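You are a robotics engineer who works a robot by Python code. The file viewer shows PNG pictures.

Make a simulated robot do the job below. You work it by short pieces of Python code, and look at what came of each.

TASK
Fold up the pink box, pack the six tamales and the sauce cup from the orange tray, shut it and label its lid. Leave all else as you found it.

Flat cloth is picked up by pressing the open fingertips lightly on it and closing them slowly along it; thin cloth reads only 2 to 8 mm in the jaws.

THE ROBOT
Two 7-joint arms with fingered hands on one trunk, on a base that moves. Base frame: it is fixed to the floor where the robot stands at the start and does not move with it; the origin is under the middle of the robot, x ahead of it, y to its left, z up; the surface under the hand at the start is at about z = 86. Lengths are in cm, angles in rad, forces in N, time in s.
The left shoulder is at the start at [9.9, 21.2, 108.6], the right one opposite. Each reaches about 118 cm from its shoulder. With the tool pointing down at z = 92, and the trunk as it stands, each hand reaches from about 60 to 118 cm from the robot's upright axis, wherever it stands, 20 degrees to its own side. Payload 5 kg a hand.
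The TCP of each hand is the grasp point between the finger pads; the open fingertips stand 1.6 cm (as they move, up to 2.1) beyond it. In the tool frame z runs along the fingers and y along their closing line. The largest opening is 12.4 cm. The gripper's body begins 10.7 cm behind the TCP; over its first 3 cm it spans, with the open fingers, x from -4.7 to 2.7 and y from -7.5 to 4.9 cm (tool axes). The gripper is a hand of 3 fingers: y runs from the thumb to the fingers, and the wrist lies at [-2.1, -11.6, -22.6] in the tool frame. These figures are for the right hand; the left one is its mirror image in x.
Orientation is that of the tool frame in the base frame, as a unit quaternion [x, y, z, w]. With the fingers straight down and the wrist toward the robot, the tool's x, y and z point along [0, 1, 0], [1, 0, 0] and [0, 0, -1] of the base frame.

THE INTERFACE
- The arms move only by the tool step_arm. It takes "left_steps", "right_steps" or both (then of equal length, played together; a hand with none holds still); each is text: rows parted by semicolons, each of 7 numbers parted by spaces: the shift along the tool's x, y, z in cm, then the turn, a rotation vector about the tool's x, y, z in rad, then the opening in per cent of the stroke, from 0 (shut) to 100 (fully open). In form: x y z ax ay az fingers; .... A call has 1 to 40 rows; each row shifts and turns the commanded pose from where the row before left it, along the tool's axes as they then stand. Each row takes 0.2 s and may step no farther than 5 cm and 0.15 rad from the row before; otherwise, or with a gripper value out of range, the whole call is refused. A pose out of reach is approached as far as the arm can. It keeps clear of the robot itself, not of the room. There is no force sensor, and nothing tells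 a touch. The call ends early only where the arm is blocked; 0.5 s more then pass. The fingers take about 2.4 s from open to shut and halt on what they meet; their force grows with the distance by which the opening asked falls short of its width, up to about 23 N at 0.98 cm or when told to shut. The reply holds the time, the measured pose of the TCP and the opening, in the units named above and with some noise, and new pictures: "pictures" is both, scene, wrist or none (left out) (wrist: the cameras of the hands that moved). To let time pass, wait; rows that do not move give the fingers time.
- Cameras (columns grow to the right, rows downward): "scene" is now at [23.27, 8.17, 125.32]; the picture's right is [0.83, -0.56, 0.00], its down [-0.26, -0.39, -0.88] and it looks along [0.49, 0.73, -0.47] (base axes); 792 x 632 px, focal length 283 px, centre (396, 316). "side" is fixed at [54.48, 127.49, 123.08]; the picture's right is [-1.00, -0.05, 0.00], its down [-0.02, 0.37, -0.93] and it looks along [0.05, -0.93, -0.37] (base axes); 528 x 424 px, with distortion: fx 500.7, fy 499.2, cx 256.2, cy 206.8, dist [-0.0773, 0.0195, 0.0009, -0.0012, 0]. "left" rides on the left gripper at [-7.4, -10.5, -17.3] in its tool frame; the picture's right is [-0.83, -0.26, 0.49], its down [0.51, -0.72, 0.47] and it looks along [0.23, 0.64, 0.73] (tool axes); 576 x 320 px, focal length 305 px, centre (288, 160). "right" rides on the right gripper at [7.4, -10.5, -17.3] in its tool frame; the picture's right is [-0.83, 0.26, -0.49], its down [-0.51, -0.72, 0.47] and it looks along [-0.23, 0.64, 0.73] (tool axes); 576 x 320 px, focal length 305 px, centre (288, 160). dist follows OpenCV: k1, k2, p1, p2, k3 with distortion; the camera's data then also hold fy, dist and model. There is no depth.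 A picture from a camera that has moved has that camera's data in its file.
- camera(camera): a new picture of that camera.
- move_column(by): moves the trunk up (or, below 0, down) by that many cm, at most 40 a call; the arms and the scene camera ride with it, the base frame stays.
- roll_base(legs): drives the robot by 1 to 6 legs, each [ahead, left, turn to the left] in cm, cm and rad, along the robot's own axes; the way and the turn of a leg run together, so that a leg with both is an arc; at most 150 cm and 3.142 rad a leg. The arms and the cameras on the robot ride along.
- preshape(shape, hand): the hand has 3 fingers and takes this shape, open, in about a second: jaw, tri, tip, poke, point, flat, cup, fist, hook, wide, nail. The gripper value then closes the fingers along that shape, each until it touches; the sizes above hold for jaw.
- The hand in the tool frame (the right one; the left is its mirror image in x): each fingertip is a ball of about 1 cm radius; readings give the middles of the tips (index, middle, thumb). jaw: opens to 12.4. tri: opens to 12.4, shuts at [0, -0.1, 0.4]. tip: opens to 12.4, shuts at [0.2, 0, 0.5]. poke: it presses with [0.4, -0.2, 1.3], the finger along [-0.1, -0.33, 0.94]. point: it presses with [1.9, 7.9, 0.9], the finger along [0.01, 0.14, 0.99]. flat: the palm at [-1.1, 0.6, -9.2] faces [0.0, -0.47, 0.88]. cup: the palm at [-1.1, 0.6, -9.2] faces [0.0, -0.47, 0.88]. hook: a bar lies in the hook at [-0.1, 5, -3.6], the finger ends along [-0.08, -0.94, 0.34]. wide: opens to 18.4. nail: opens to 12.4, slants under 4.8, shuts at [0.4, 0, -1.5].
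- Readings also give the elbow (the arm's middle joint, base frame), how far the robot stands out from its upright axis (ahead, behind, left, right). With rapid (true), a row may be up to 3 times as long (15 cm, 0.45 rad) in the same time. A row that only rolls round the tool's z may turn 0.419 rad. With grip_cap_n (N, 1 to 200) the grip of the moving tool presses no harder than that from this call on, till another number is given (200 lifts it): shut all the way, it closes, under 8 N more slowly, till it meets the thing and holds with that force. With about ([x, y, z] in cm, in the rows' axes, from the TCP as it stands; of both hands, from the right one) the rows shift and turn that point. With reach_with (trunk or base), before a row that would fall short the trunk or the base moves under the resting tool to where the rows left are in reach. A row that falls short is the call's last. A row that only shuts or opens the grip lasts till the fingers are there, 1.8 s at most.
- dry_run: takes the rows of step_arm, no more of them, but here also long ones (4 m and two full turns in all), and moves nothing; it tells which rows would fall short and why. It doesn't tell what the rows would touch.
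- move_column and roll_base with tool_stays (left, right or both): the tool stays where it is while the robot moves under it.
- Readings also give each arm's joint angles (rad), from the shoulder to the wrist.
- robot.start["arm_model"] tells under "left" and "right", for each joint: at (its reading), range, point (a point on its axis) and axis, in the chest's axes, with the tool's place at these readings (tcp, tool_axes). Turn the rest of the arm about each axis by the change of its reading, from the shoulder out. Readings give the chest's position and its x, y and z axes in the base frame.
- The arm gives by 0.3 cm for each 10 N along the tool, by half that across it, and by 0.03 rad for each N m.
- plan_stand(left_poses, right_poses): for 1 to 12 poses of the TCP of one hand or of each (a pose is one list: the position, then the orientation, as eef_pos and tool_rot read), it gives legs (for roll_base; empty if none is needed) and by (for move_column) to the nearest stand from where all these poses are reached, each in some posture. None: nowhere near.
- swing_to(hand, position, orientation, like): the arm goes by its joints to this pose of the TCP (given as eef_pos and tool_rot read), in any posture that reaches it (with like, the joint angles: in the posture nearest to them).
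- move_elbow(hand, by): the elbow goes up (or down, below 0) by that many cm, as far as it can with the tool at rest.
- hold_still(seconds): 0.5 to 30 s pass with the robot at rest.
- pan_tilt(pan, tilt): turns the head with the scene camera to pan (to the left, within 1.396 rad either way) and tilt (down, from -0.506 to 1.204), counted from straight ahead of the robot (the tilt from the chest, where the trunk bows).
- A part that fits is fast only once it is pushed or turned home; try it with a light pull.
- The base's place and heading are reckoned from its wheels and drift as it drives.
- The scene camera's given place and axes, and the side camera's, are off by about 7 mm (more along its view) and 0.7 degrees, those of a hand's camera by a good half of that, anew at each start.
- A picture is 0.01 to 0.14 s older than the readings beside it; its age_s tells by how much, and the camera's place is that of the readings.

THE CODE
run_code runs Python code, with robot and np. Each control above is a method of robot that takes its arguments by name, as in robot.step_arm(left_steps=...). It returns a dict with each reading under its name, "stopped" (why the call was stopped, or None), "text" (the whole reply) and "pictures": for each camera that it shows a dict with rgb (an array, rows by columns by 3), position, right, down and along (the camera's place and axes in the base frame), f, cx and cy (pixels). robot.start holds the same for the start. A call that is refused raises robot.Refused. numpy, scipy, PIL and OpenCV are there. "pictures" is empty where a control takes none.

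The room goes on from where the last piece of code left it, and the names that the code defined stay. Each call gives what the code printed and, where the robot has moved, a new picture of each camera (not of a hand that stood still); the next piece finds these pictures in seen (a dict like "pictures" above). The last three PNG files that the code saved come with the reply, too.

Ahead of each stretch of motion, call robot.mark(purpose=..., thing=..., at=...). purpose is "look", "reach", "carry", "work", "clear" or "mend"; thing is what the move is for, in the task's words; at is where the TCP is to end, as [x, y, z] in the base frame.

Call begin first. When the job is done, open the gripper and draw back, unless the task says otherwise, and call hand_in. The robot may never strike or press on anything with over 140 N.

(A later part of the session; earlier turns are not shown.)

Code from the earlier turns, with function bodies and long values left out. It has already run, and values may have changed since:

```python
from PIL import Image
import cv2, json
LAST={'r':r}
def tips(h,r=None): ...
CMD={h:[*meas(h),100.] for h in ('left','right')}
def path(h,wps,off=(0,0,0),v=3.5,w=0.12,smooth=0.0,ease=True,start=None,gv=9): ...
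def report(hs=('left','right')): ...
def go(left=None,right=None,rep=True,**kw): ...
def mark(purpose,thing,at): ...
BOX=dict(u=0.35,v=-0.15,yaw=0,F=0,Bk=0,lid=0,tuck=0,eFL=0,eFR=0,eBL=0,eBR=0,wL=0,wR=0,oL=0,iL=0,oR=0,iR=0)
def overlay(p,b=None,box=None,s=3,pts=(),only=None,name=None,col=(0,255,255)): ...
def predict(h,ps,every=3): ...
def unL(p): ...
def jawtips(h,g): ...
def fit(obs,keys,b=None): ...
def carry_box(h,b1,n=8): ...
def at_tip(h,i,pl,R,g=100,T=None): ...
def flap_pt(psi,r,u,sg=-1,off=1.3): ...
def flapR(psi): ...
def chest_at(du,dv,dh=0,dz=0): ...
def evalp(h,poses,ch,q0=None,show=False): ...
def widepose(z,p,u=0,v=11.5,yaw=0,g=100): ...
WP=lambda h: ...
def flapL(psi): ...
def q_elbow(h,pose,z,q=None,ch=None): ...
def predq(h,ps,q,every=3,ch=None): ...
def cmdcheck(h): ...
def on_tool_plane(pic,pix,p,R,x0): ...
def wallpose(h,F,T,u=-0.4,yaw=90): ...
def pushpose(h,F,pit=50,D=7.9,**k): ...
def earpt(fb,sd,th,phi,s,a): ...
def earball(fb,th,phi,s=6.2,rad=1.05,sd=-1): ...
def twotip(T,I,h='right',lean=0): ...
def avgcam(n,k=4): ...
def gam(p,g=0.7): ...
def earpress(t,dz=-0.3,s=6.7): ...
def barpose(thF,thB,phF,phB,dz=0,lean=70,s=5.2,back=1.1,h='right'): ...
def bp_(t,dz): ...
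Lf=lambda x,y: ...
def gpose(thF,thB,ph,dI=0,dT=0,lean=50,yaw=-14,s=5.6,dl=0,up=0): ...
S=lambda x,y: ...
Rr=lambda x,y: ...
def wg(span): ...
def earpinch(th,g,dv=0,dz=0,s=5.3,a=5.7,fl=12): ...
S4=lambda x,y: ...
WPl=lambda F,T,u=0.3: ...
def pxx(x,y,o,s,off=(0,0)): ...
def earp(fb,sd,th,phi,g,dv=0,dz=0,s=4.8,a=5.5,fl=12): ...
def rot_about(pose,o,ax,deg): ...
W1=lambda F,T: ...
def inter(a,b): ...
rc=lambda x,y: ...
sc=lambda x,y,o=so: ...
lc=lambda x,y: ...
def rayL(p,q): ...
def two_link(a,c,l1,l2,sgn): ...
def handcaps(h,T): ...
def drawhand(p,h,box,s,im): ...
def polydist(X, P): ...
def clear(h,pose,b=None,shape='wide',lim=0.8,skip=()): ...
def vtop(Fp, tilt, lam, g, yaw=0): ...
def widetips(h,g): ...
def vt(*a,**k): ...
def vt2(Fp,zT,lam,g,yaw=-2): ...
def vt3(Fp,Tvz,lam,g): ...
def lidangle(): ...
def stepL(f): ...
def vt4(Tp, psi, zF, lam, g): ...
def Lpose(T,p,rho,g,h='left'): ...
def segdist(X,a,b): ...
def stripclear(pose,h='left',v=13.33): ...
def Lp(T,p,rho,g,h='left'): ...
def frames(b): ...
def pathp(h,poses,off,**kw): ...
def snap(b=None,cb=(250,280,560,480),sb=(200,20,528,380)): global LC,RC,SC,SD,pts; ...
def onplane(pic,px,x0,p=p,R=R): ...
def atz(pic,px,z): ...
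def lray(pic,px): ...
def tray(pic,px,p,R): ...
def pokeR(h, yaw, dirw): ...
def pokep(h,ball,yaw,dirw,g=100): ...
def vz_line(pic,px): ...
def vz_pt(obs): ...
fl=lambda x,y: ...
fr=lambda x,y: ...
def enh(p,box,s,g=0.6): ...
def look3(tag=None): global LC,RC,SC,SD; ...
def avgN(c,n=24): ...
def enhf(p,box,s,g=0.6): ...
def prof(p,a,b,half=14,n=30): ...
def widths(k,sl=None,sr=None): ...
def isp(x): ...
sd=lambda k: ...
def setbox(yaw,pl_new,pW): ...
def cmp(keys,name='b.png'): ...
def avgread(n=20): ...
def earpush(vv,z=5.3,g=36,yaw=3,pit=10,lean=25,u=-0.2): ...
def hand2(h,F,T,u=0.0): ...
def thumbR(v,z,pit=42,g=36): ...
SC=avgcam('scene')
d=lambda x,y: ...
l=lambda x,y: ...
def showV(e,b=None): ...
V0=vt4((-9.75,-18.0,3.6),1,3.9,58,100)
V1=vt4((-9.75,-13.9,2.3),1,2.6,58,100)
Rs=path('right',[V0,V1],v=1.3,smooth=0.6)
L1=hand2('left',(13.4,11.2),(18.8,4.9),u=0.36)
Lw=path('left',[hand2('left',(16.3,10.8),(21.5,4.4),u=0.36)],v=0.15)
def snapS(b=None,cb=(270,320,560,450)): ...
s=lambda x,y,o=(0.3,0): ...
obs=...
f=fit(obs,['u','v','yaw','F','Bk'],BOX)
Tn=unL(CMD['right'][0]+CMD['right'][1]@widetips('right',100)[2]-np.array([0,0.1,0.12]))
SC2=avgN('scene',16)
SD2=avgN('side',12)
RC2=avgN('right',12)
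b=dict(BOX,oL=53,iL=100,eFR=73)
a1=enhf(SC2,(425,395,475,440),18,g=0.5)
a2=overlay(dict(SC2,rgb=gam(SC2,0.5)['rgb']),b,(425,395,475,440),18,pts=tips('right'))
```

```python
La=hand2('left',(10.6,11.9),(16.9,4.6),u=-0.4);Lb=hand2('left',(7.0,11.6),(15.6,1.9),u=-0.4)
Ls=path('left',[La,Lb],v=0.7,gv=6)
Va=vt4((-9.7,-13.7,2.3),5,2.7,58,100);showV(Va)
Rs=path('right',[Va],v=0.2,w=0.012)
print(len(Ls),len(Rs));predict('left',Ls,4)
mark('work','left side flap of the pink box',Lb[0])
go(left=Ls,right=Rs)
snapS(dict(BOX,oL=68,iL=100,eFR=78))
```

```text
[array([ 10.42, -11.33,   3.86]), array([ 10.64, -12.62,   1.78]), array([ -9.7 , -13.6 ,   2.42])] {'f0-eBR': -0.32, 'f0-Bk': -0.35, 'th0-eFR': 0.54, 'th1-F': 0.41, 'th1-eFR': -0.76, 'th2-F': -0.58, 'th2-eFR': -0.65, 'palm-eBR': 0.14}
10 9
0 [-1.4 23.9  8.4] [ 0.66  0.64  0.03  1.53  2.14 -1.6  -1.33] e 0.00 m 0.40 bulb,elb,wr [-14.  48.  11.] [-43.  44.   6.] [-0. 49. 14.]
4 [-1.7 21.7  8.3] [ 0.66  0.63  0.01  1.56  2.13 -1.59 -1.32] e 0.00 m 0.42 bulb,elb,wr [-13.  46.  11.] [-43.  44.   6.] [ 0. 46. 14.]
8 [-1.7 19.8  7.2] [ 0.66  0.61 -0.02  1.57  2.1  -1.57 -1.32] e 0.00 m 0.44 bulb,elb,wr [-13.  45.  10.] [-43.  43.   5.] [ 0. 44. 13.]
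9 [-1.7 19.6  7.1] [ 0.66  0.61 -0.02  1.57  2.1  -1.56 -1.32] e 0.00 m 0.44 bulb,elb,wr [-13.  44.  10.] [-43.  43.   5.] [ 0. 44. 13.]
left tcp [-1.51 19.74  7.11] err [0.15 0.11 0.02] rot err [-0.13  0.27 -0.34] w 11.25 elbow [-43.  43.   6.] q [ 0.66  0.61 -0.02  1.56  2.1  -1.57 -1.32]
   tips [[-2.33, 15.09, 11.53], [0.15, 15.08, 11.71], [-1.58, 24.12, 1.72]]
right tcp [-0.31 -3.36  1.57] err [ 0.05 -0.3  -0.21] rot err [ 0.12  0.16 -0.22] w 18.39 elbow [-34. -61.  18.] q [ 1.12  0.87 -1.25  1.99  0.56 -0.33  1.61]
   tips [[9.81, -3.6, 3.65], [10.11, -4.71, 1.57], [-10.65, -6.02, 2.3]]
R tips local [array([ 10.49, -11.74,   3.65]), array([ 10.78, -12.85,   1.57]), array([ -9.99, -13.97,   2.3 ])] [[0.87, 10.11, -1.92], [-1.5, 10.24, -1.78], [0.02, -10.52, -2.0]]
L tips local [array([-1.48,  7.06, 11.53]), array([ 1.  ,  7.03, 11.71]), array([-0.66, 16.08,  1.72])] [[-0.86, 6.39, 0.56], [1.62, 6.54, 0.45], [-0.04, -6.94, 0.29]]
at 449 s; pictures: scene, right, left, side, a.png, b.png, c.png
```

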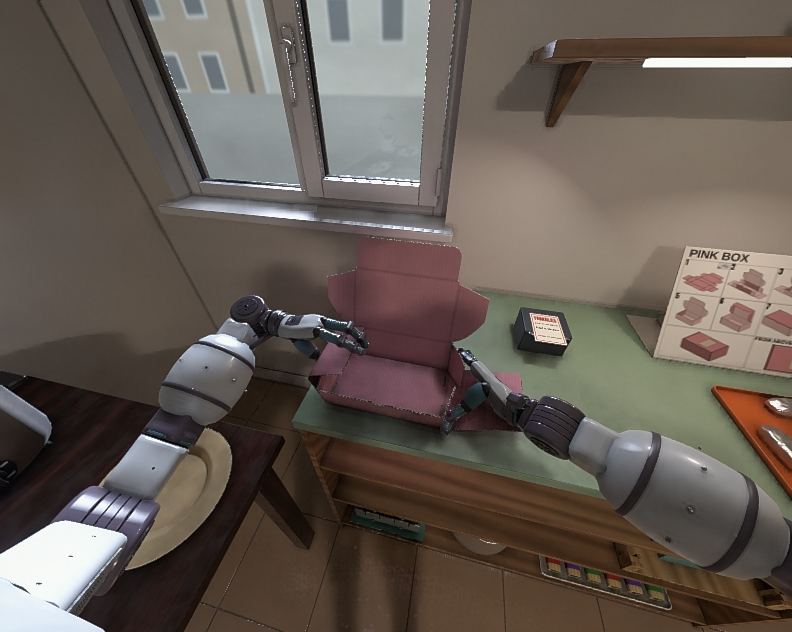

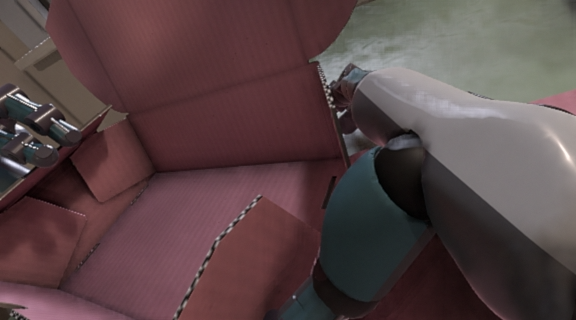

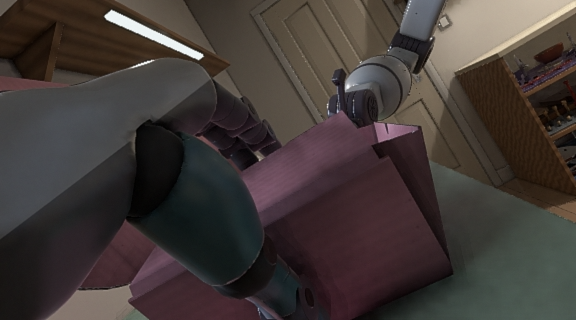

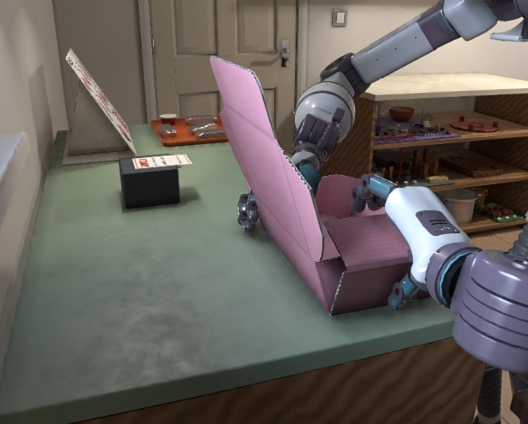

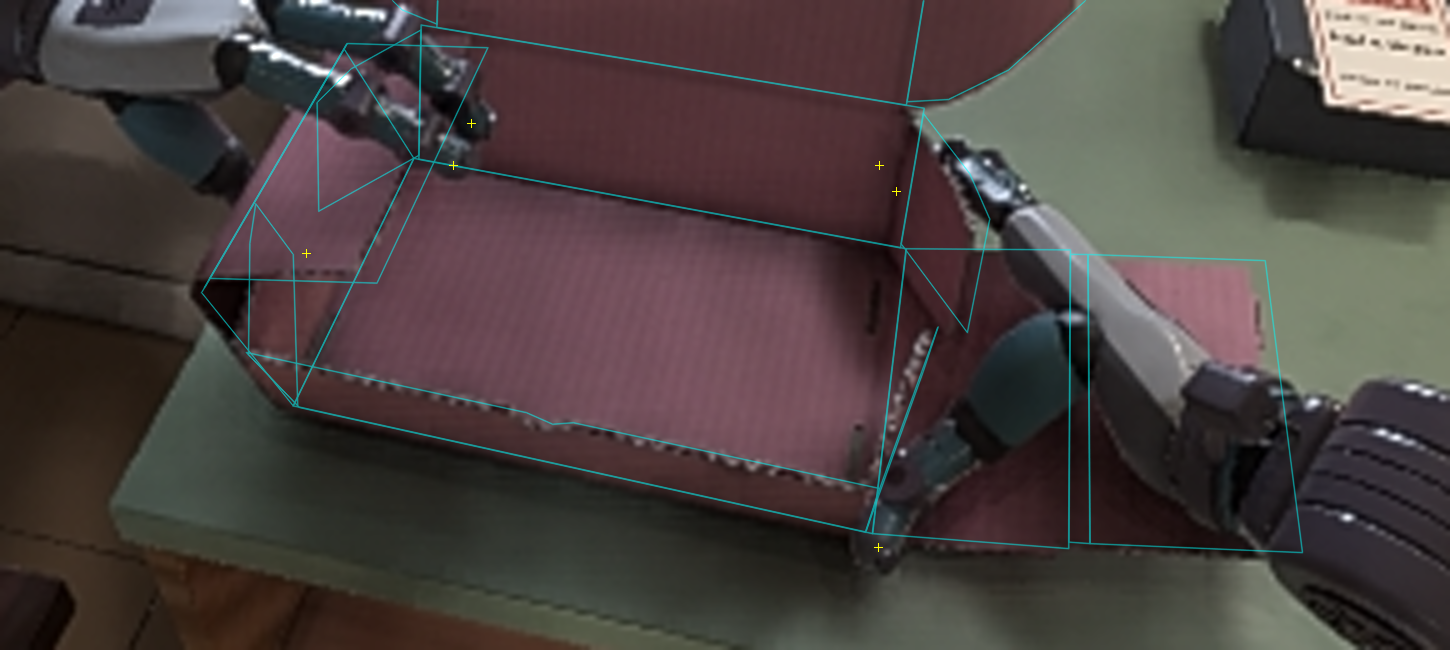

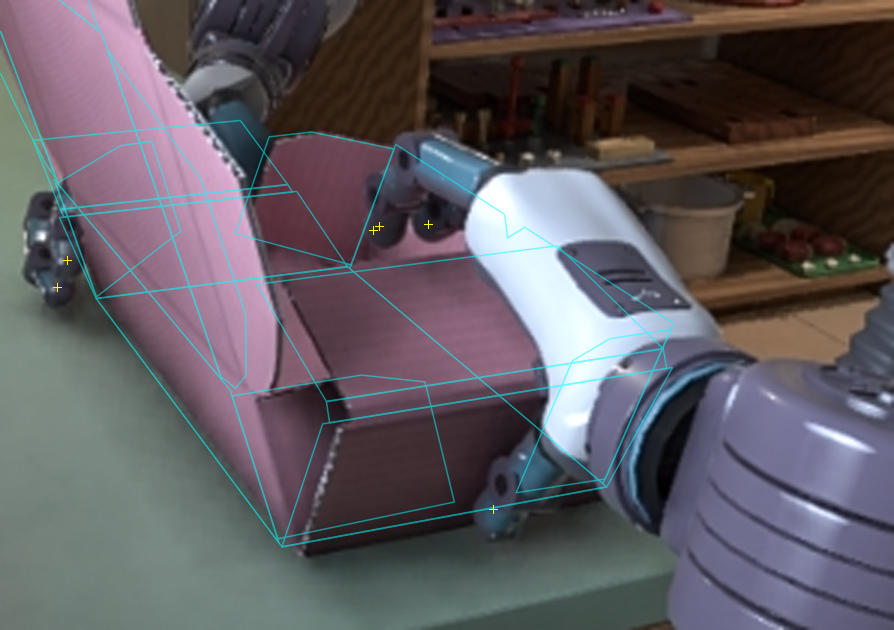

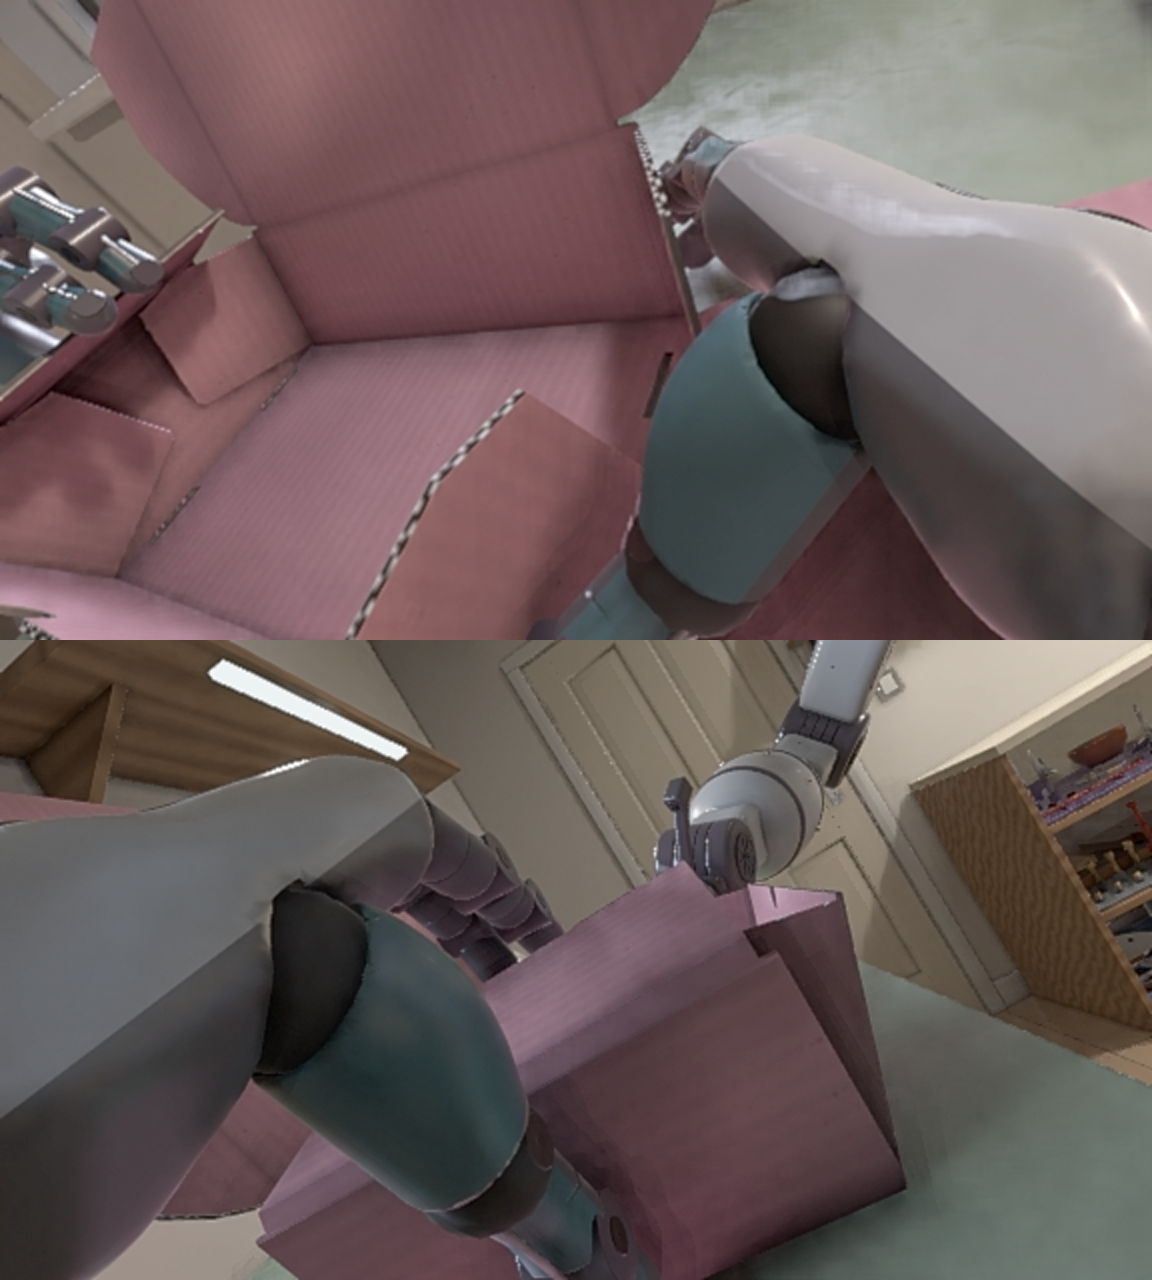

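```python
Vb=vt4((-9.9,-12.4,2.3),5,2.7,58,100)
mark('work','front and back walls of the pink box',Vb[0])
go(right=path('right',[Vb],v=0.35));report(('left',))
def zoomV():
    global SC2,SD2
    SC2=avgN('scene',8);SD2=avgN('side',4)
    print('R',[unL(t).round(2) for t in tips('right')],LAST['r']['right_fingertips']);print('L',[unL(t).round(2) for t in tips('left')],LAST['r']['left_fingertips'])
    Image.fromarray(enhf(SC2,(295,325,490,445),9,g=0.5)).save('a.png')
    Image.fromarray(enhf(SD2,(200,50,460,325),4,g=0.8)).save('b.png')
    Image.fromarray(np.vstack([cv2.resize(gam(avgcam(X),0.7)['rgb'],None,fx=2,fy=2,interpolation=cv2.INTER_CUBIC) for X in ('right','left')])).save('c.png')
zoomV()
```

```text
right tcp [-0.58 -2.04  1.66] err [-0.02 -0.28 -0.12] rot err [0.16 0.25 0.3 ] w 18.39 elbow [-34. -60.  18.] q [ 1.12  0.85 -1.25  1.99  0.56 -0.34  1.61]
   tips [[9.53, -2.19, 3.73], [9.84, -3.3, 1.65], [-10.75, -4.8, 2.32]]
left tcp [-1.54 19.99  7.15] err [0.11 0.35 0.06] rot err [ 0.55 -0.06  0.02] w 11.08 elbow [-43.  43.   6.] q [ 0.66  0.62 -0.02  1.57  2.1  -1.57 -1.32]
   tips [[-2.36, 15.28, 11.51], [0.12, 15.28, 11.7], [-1.44, 24.13, 1.94]]
R [array([ 10.23, -10.32,   3.73]), array([ 10.53, -11.43,   1.65]), array([-10.08, -12.75,   2.32])] [[0.87, 10.11, -1.92], [-1.5, 10.24, -1.78], [-0.06, -10.37, -1.98]]
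L [array([-1.51,  7.25, 11.51]), array([ 0.97,  7.23, 11.7 ]), array([-0.51, 16.1 ,  1.94])] [[-0.86, 6.39, 0.56], [1.62, 6.54, 0.45], [0.13, -6.65, 0.42]]
at 450 s; pictures: scene, right, side, a.png, b.png, c.png
```

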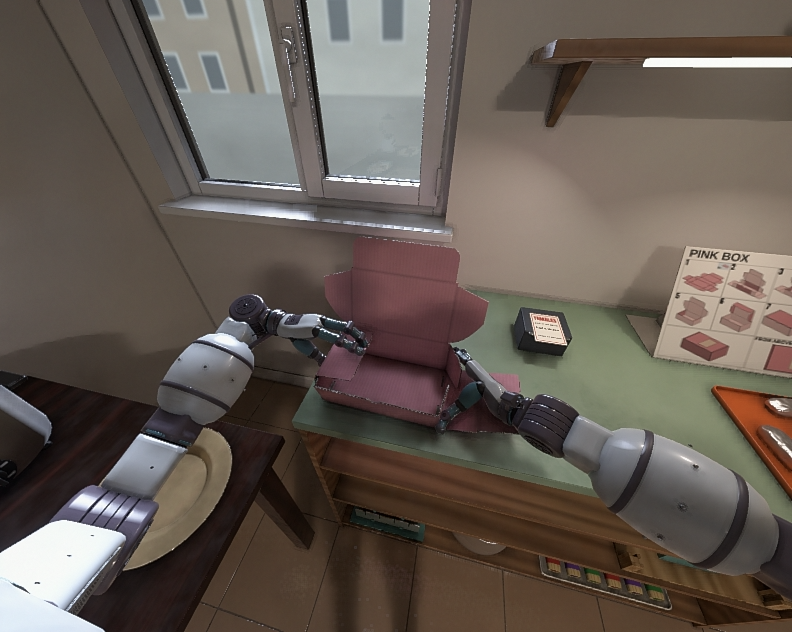

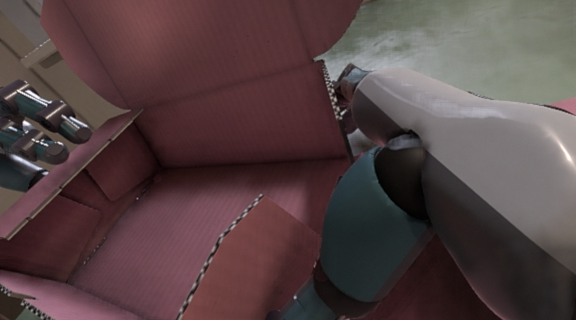

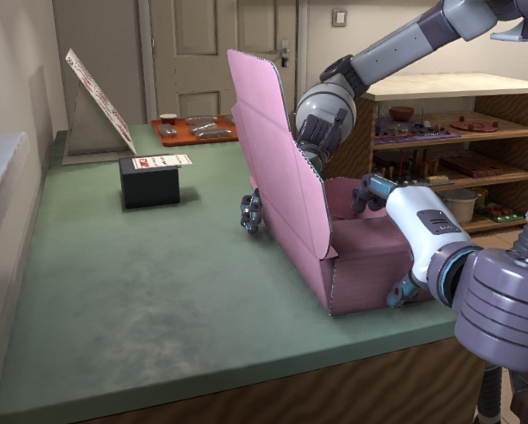

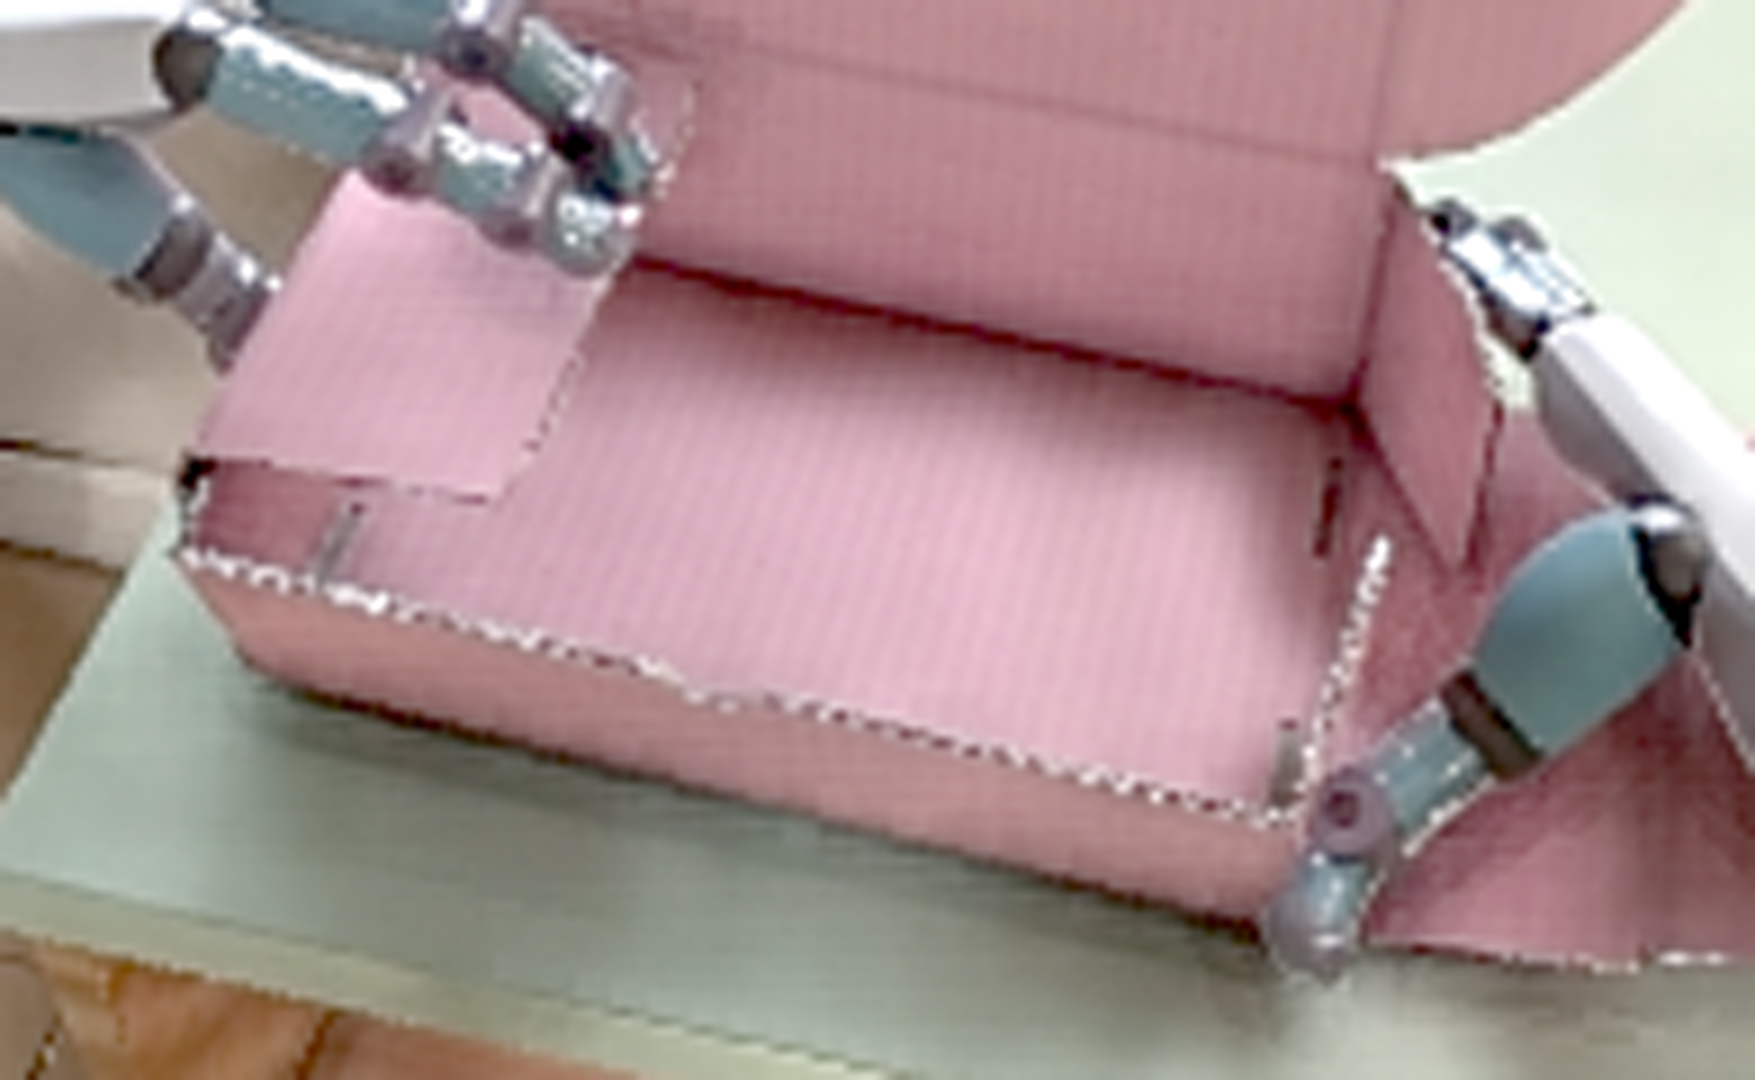

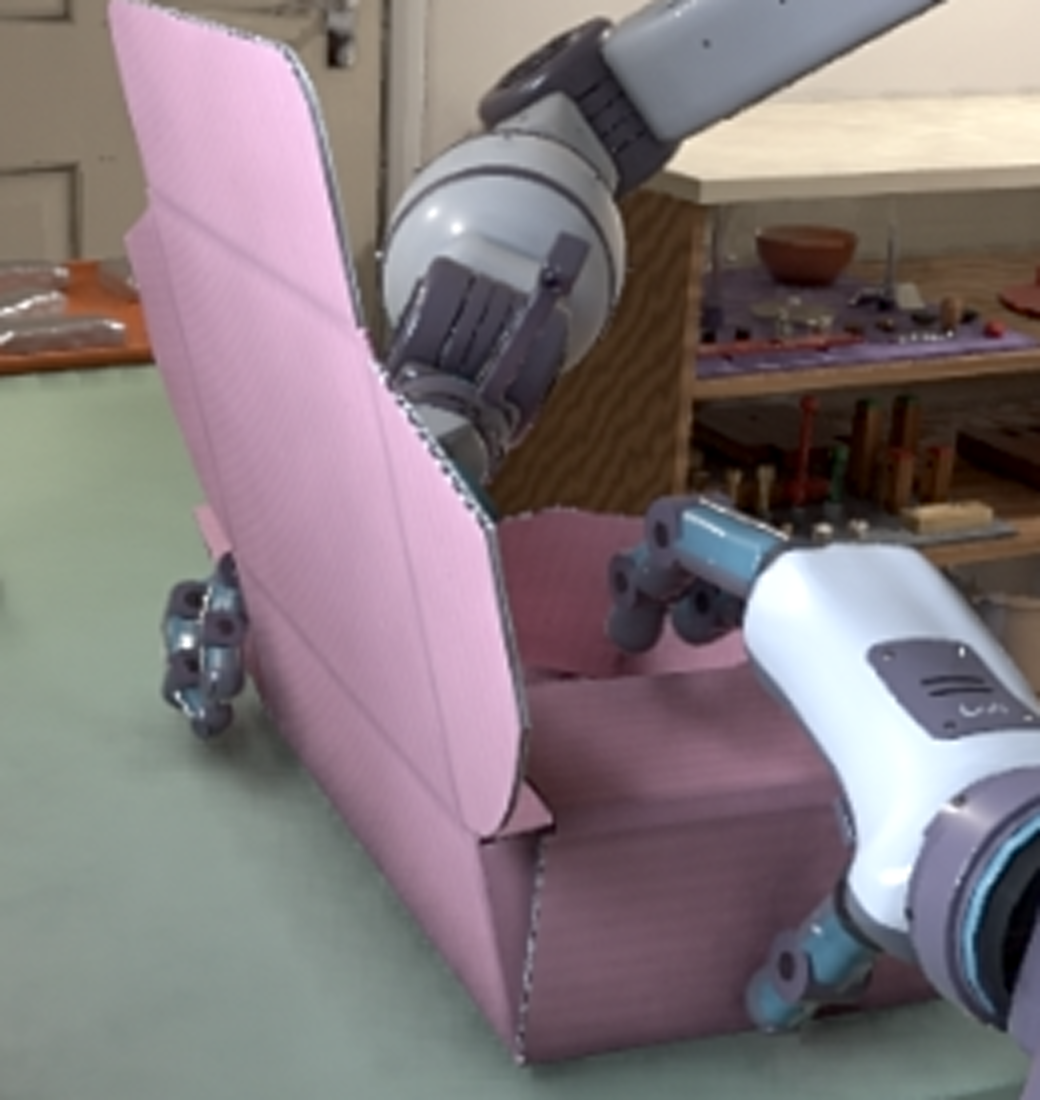

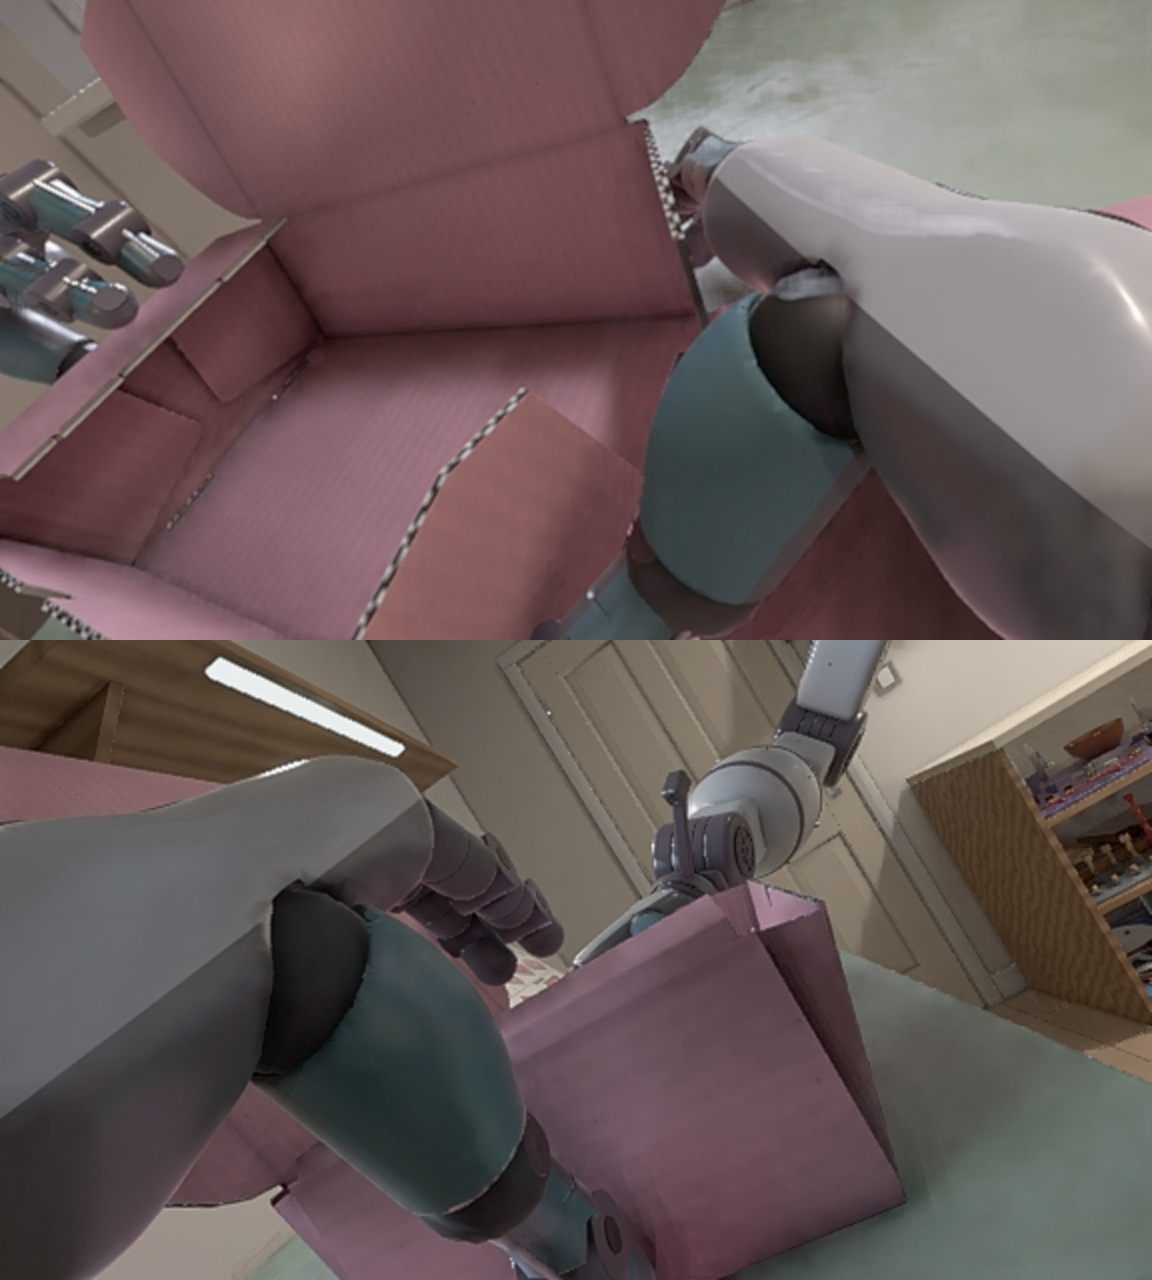

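```python
Vc=vt4((-10.0,-11.8,2.3),5,2.7,58,100)
ps=path('right',[Vc],v=0.3);ps+=[[Vc[0],Vc[1],g_] for g_ in (95,90,85,80,80,80)]
go(right=ps);report(('left',));zoomV()
```

```text
right tcp [-0.67 -1.69  1.68] err [-0.   -0.53 -0.1 ] rot err [0.22 0.41 0.67] w 18.33 elbow [-33. -60.  18.] q [ 1.13  0.85 -1.26  1.99  0.56 -0.34  1.6 ]
   tips [[9.35, -1.71, 3.64], [9.4, -2.83, 1.62], [-10.79, -4.64, 2.31]]
left tcp [-1.52 20.11  7.29] err [0.13 0.47 0.2 ] rot err [ 0.9  -0.16 -0.08] w 10.85 elbow [-43.  43.   6.] q [ 0.66  0.62 -0.02  1.57  2.1  -1.57 -1.32]
   tips [[-2.36, 15.37, 11.62], [0.12, 15.37, 11.82], [-1.52, 24.34, 2.22]]
R [array([10.05, -9.84,  3.64]), array([ 10.09, -10.96,   1.62]), array([-10.12, -12.59,   2.31])] [[0.85, 10.02, -1.81], [-1.46, 9.89, -1.7], [-0.18, -10.35, -2.06]]
L [array([-1.51,  7.35, 11.62]), array([ 0.97,  7.32, 11.82]), array([-0.58, 16.31,  2.22])] [[-0.86, 6.39, 0.56], [1.62, 6.54, 0.45], [0.02, -6.6, 0.3]]
at 453 s; pictures: scene, right, side, a.png, b.png, c.png
```

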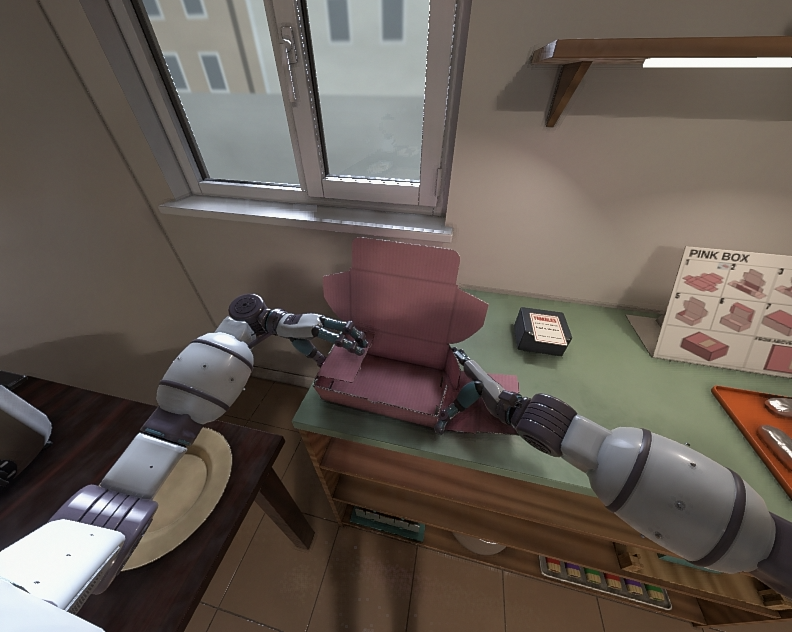

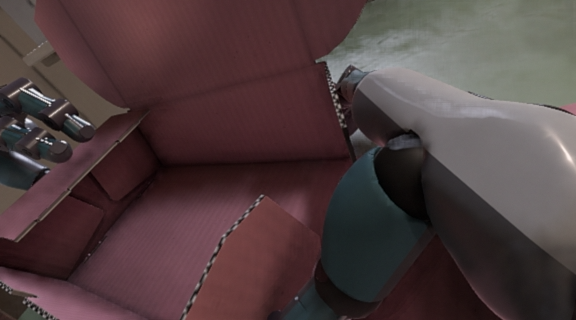

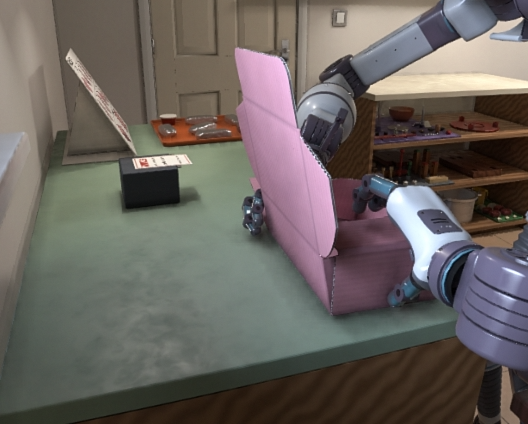

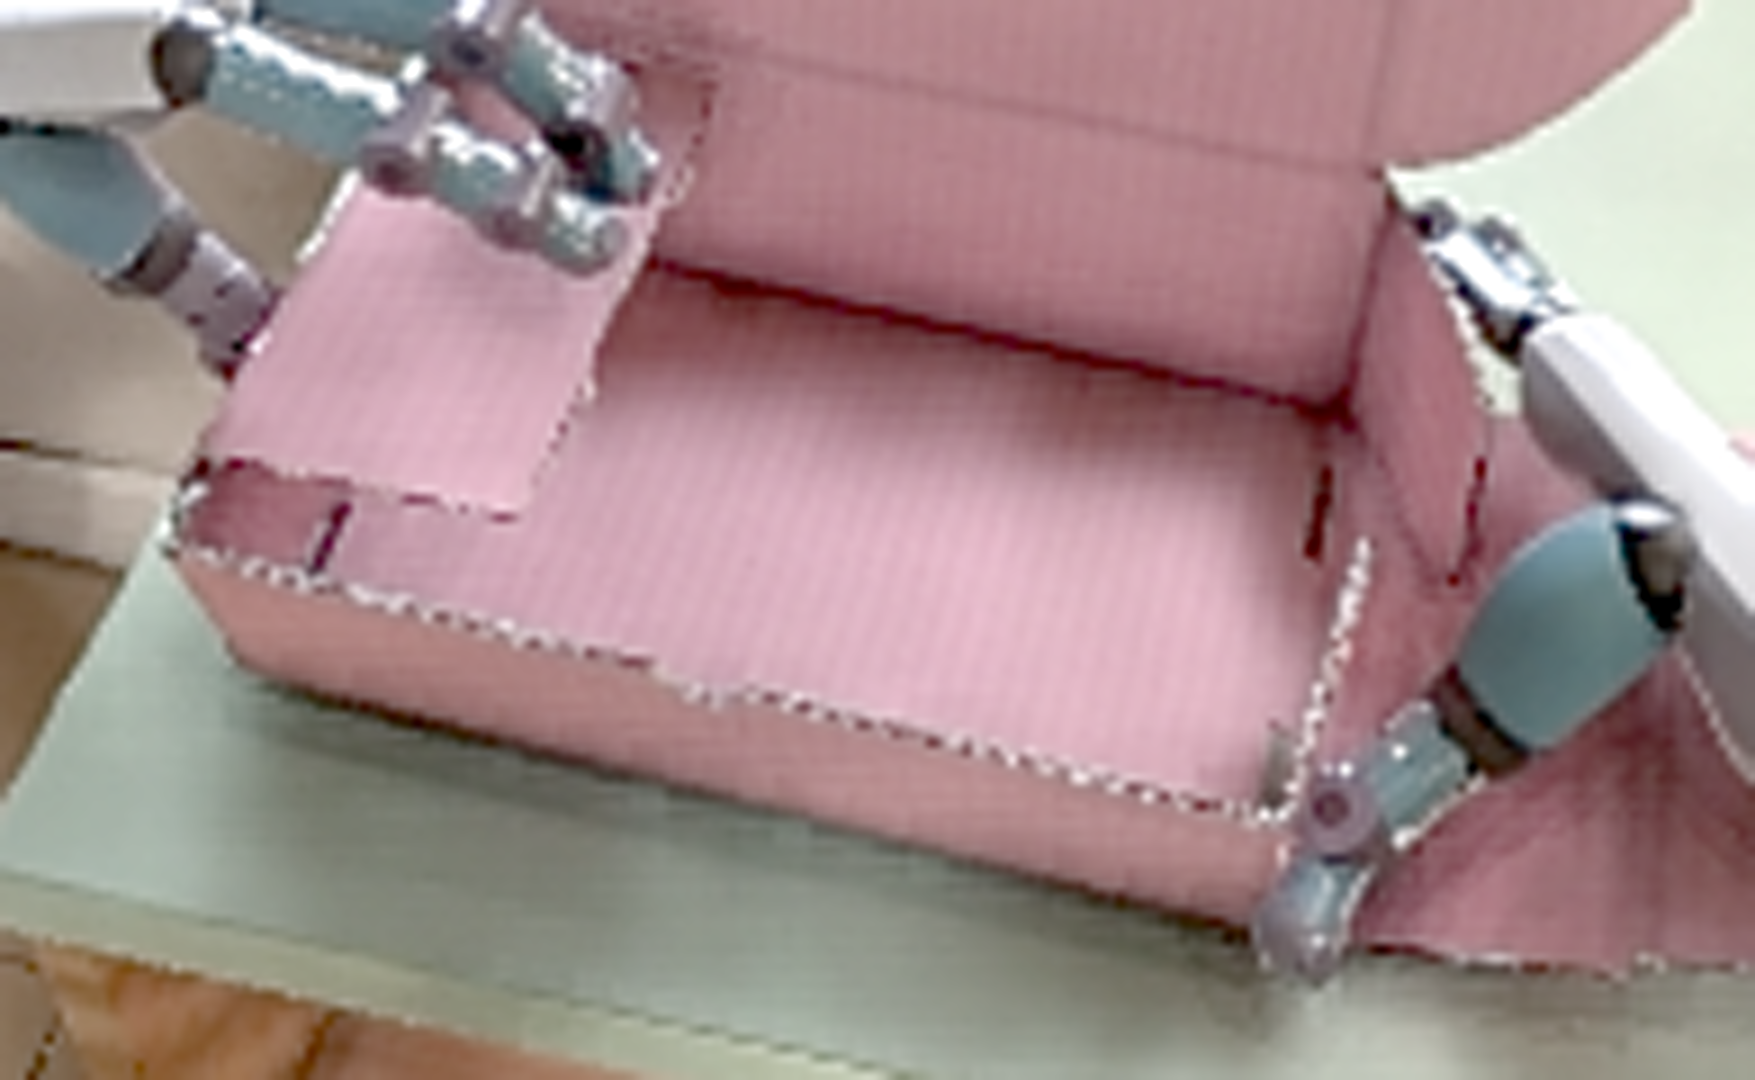

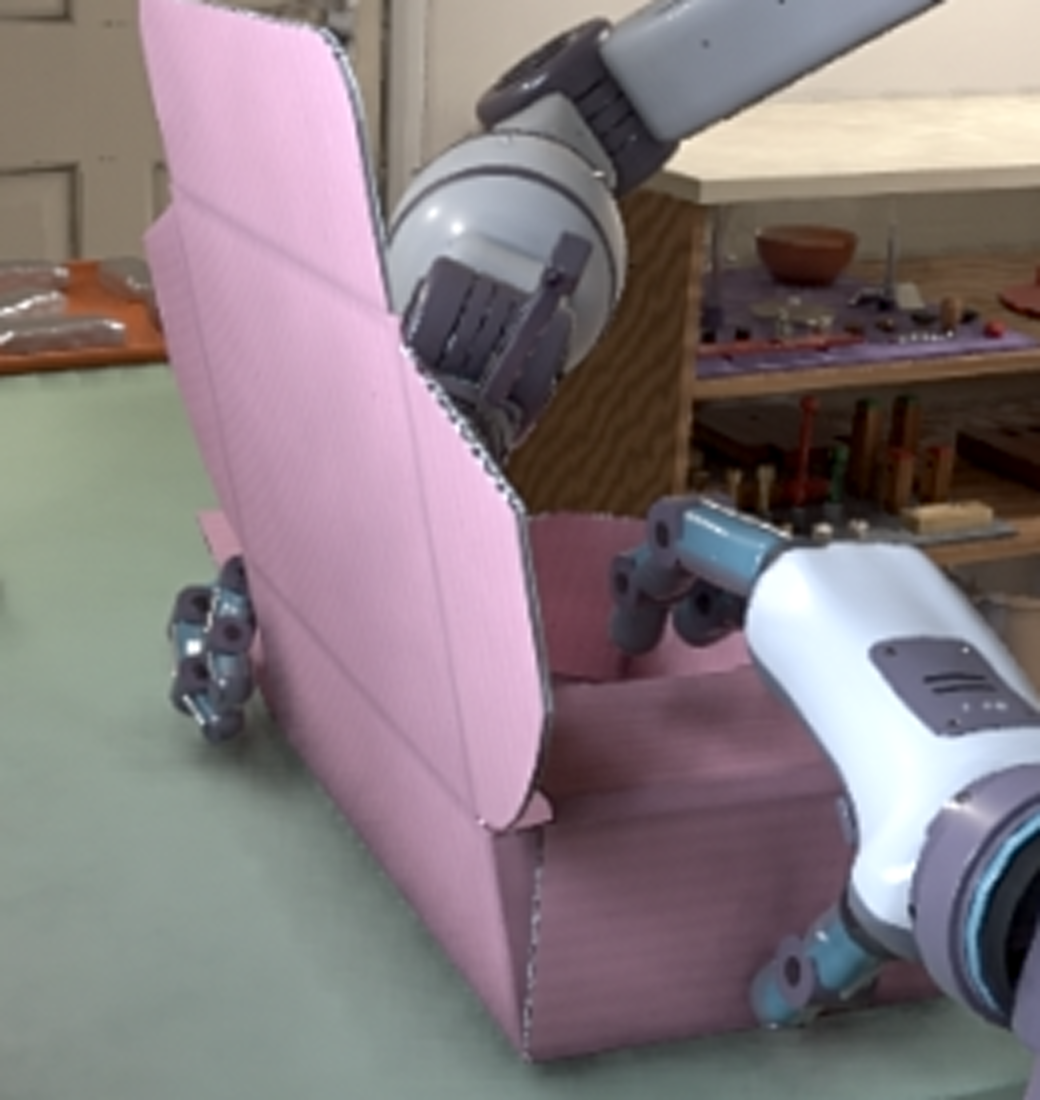

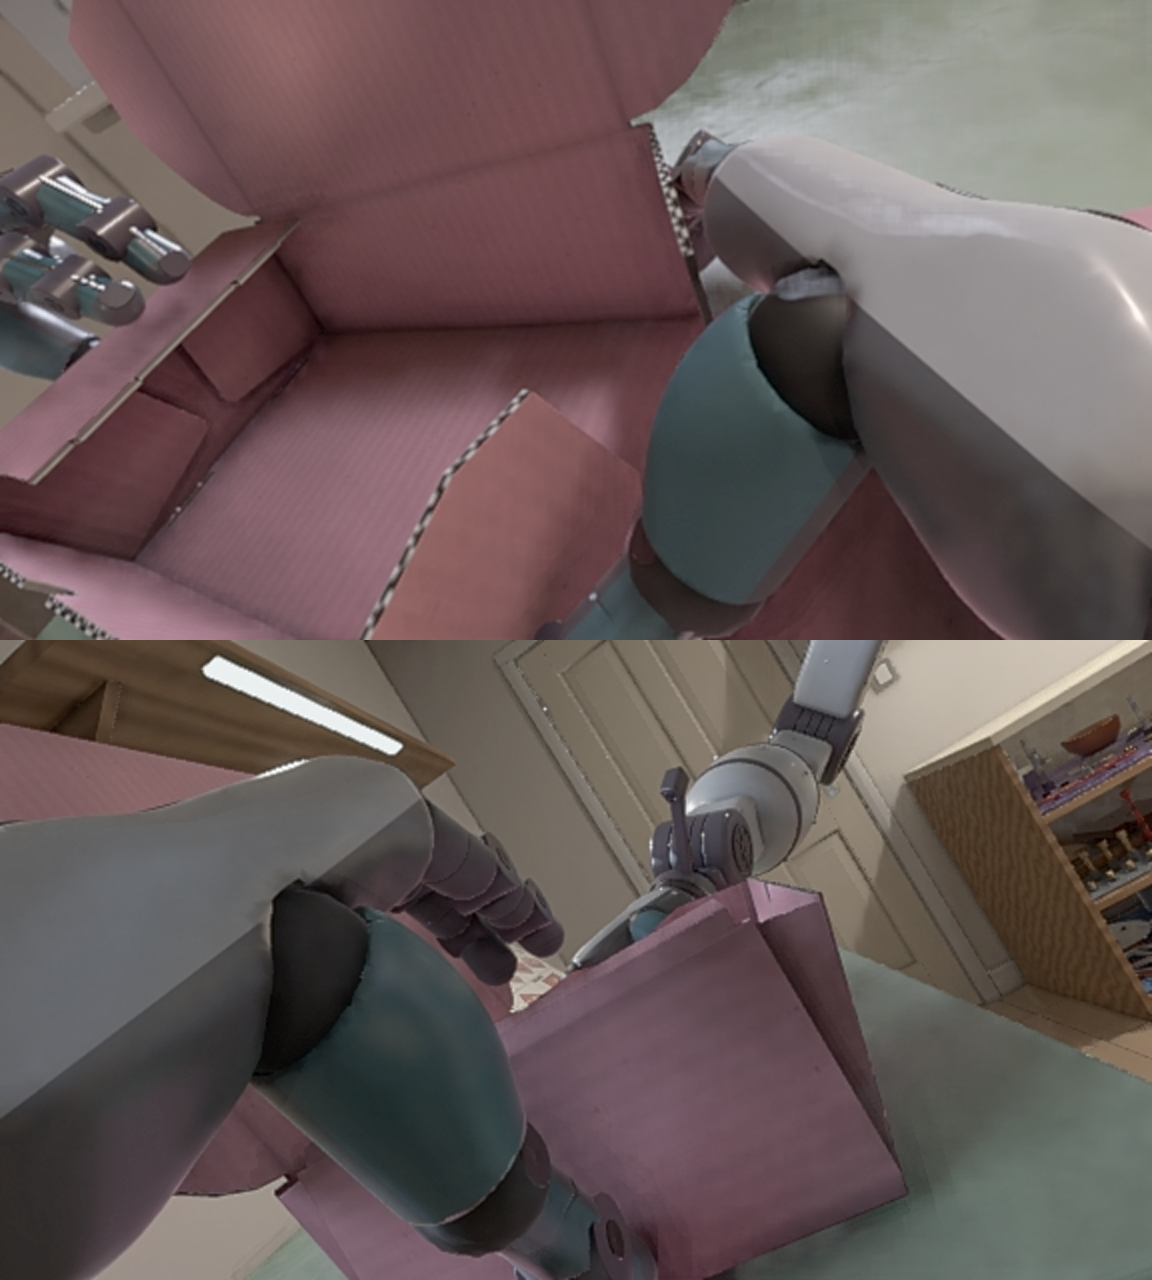

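```python
s=lambda x,y,o=(0.3,0):pxx(x,y,(295,325),9,o);d=lambda x,y:pxx(x,y,(200,50),4)
obs=[(SC2,('F',(-8.3,13.45)),s(172,548,(1.5,0.3))),(SC2,('F',(-8.3,-13.45)),s(1283,820)),(SC2,('Bk',(8.3,-13.45)),s(1392,178)),(SC2,('floor',(8.05,-13.3,0.15)),s(1350,412)),(SC2,('floor',(-8.3,13.6,-0.1)),s(235,658,(1.5,0.3))),(SC2,('iL',(-7.6,8.15)),s(522,520,(1.3,0.3))),(SC2,('oL',(-8.2,8.3)),s(192,472,(1.7,0.3)))]
f=fit(obs,['u','v','yaw','F','Bk','oL','iL'],dict(BOX,F=80,Bk=83,oL=86,iL=90));BOX.update(f);BOX.update(eFL=88,eBL=88,eFR=80)
print('R',[unL(t).round(2) for t in tips('right')],'L',[unL(t).round(2) for t in tips('left')])
print('L cmd',[unL(CMD['left'][0]+CMD['left'][1]@t).round(2) for t in jawtips('left',CMD['left'][2])],CMD['left'][2])
overlay(SC2,BOX,(295,325,490,445),9,name='a.png');overlay(SD2,BOX,(200,50,460,325),4,name='b.png');
```

```text
{'u': -1.1, 'v': 9.6, 'yaw': -1.6, 'F': 76.0, 'Bk': 78.5, 'oL': 88.4, 'iL': 93.3} res 2.5
R [array([ 10.74, -11.05,   3.64]), array([ 10.82, -12.17,   1.62]), array([ -9.32, -14.54,   2.31])] L [array([-1.43,  5.7 , 11.62]), array([ 1.05,  5.77, 11.82]), array([-0.83, 14.69,  2.22])]
L cmd [array([-1.5 ,  5.32, 11.57]), array([ 0.87,  5.4 , 11.57]), array([-0.99, 14.01,  1.93])] 88.32040687154714
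at 453 s; pictures: a.png, b.png
```

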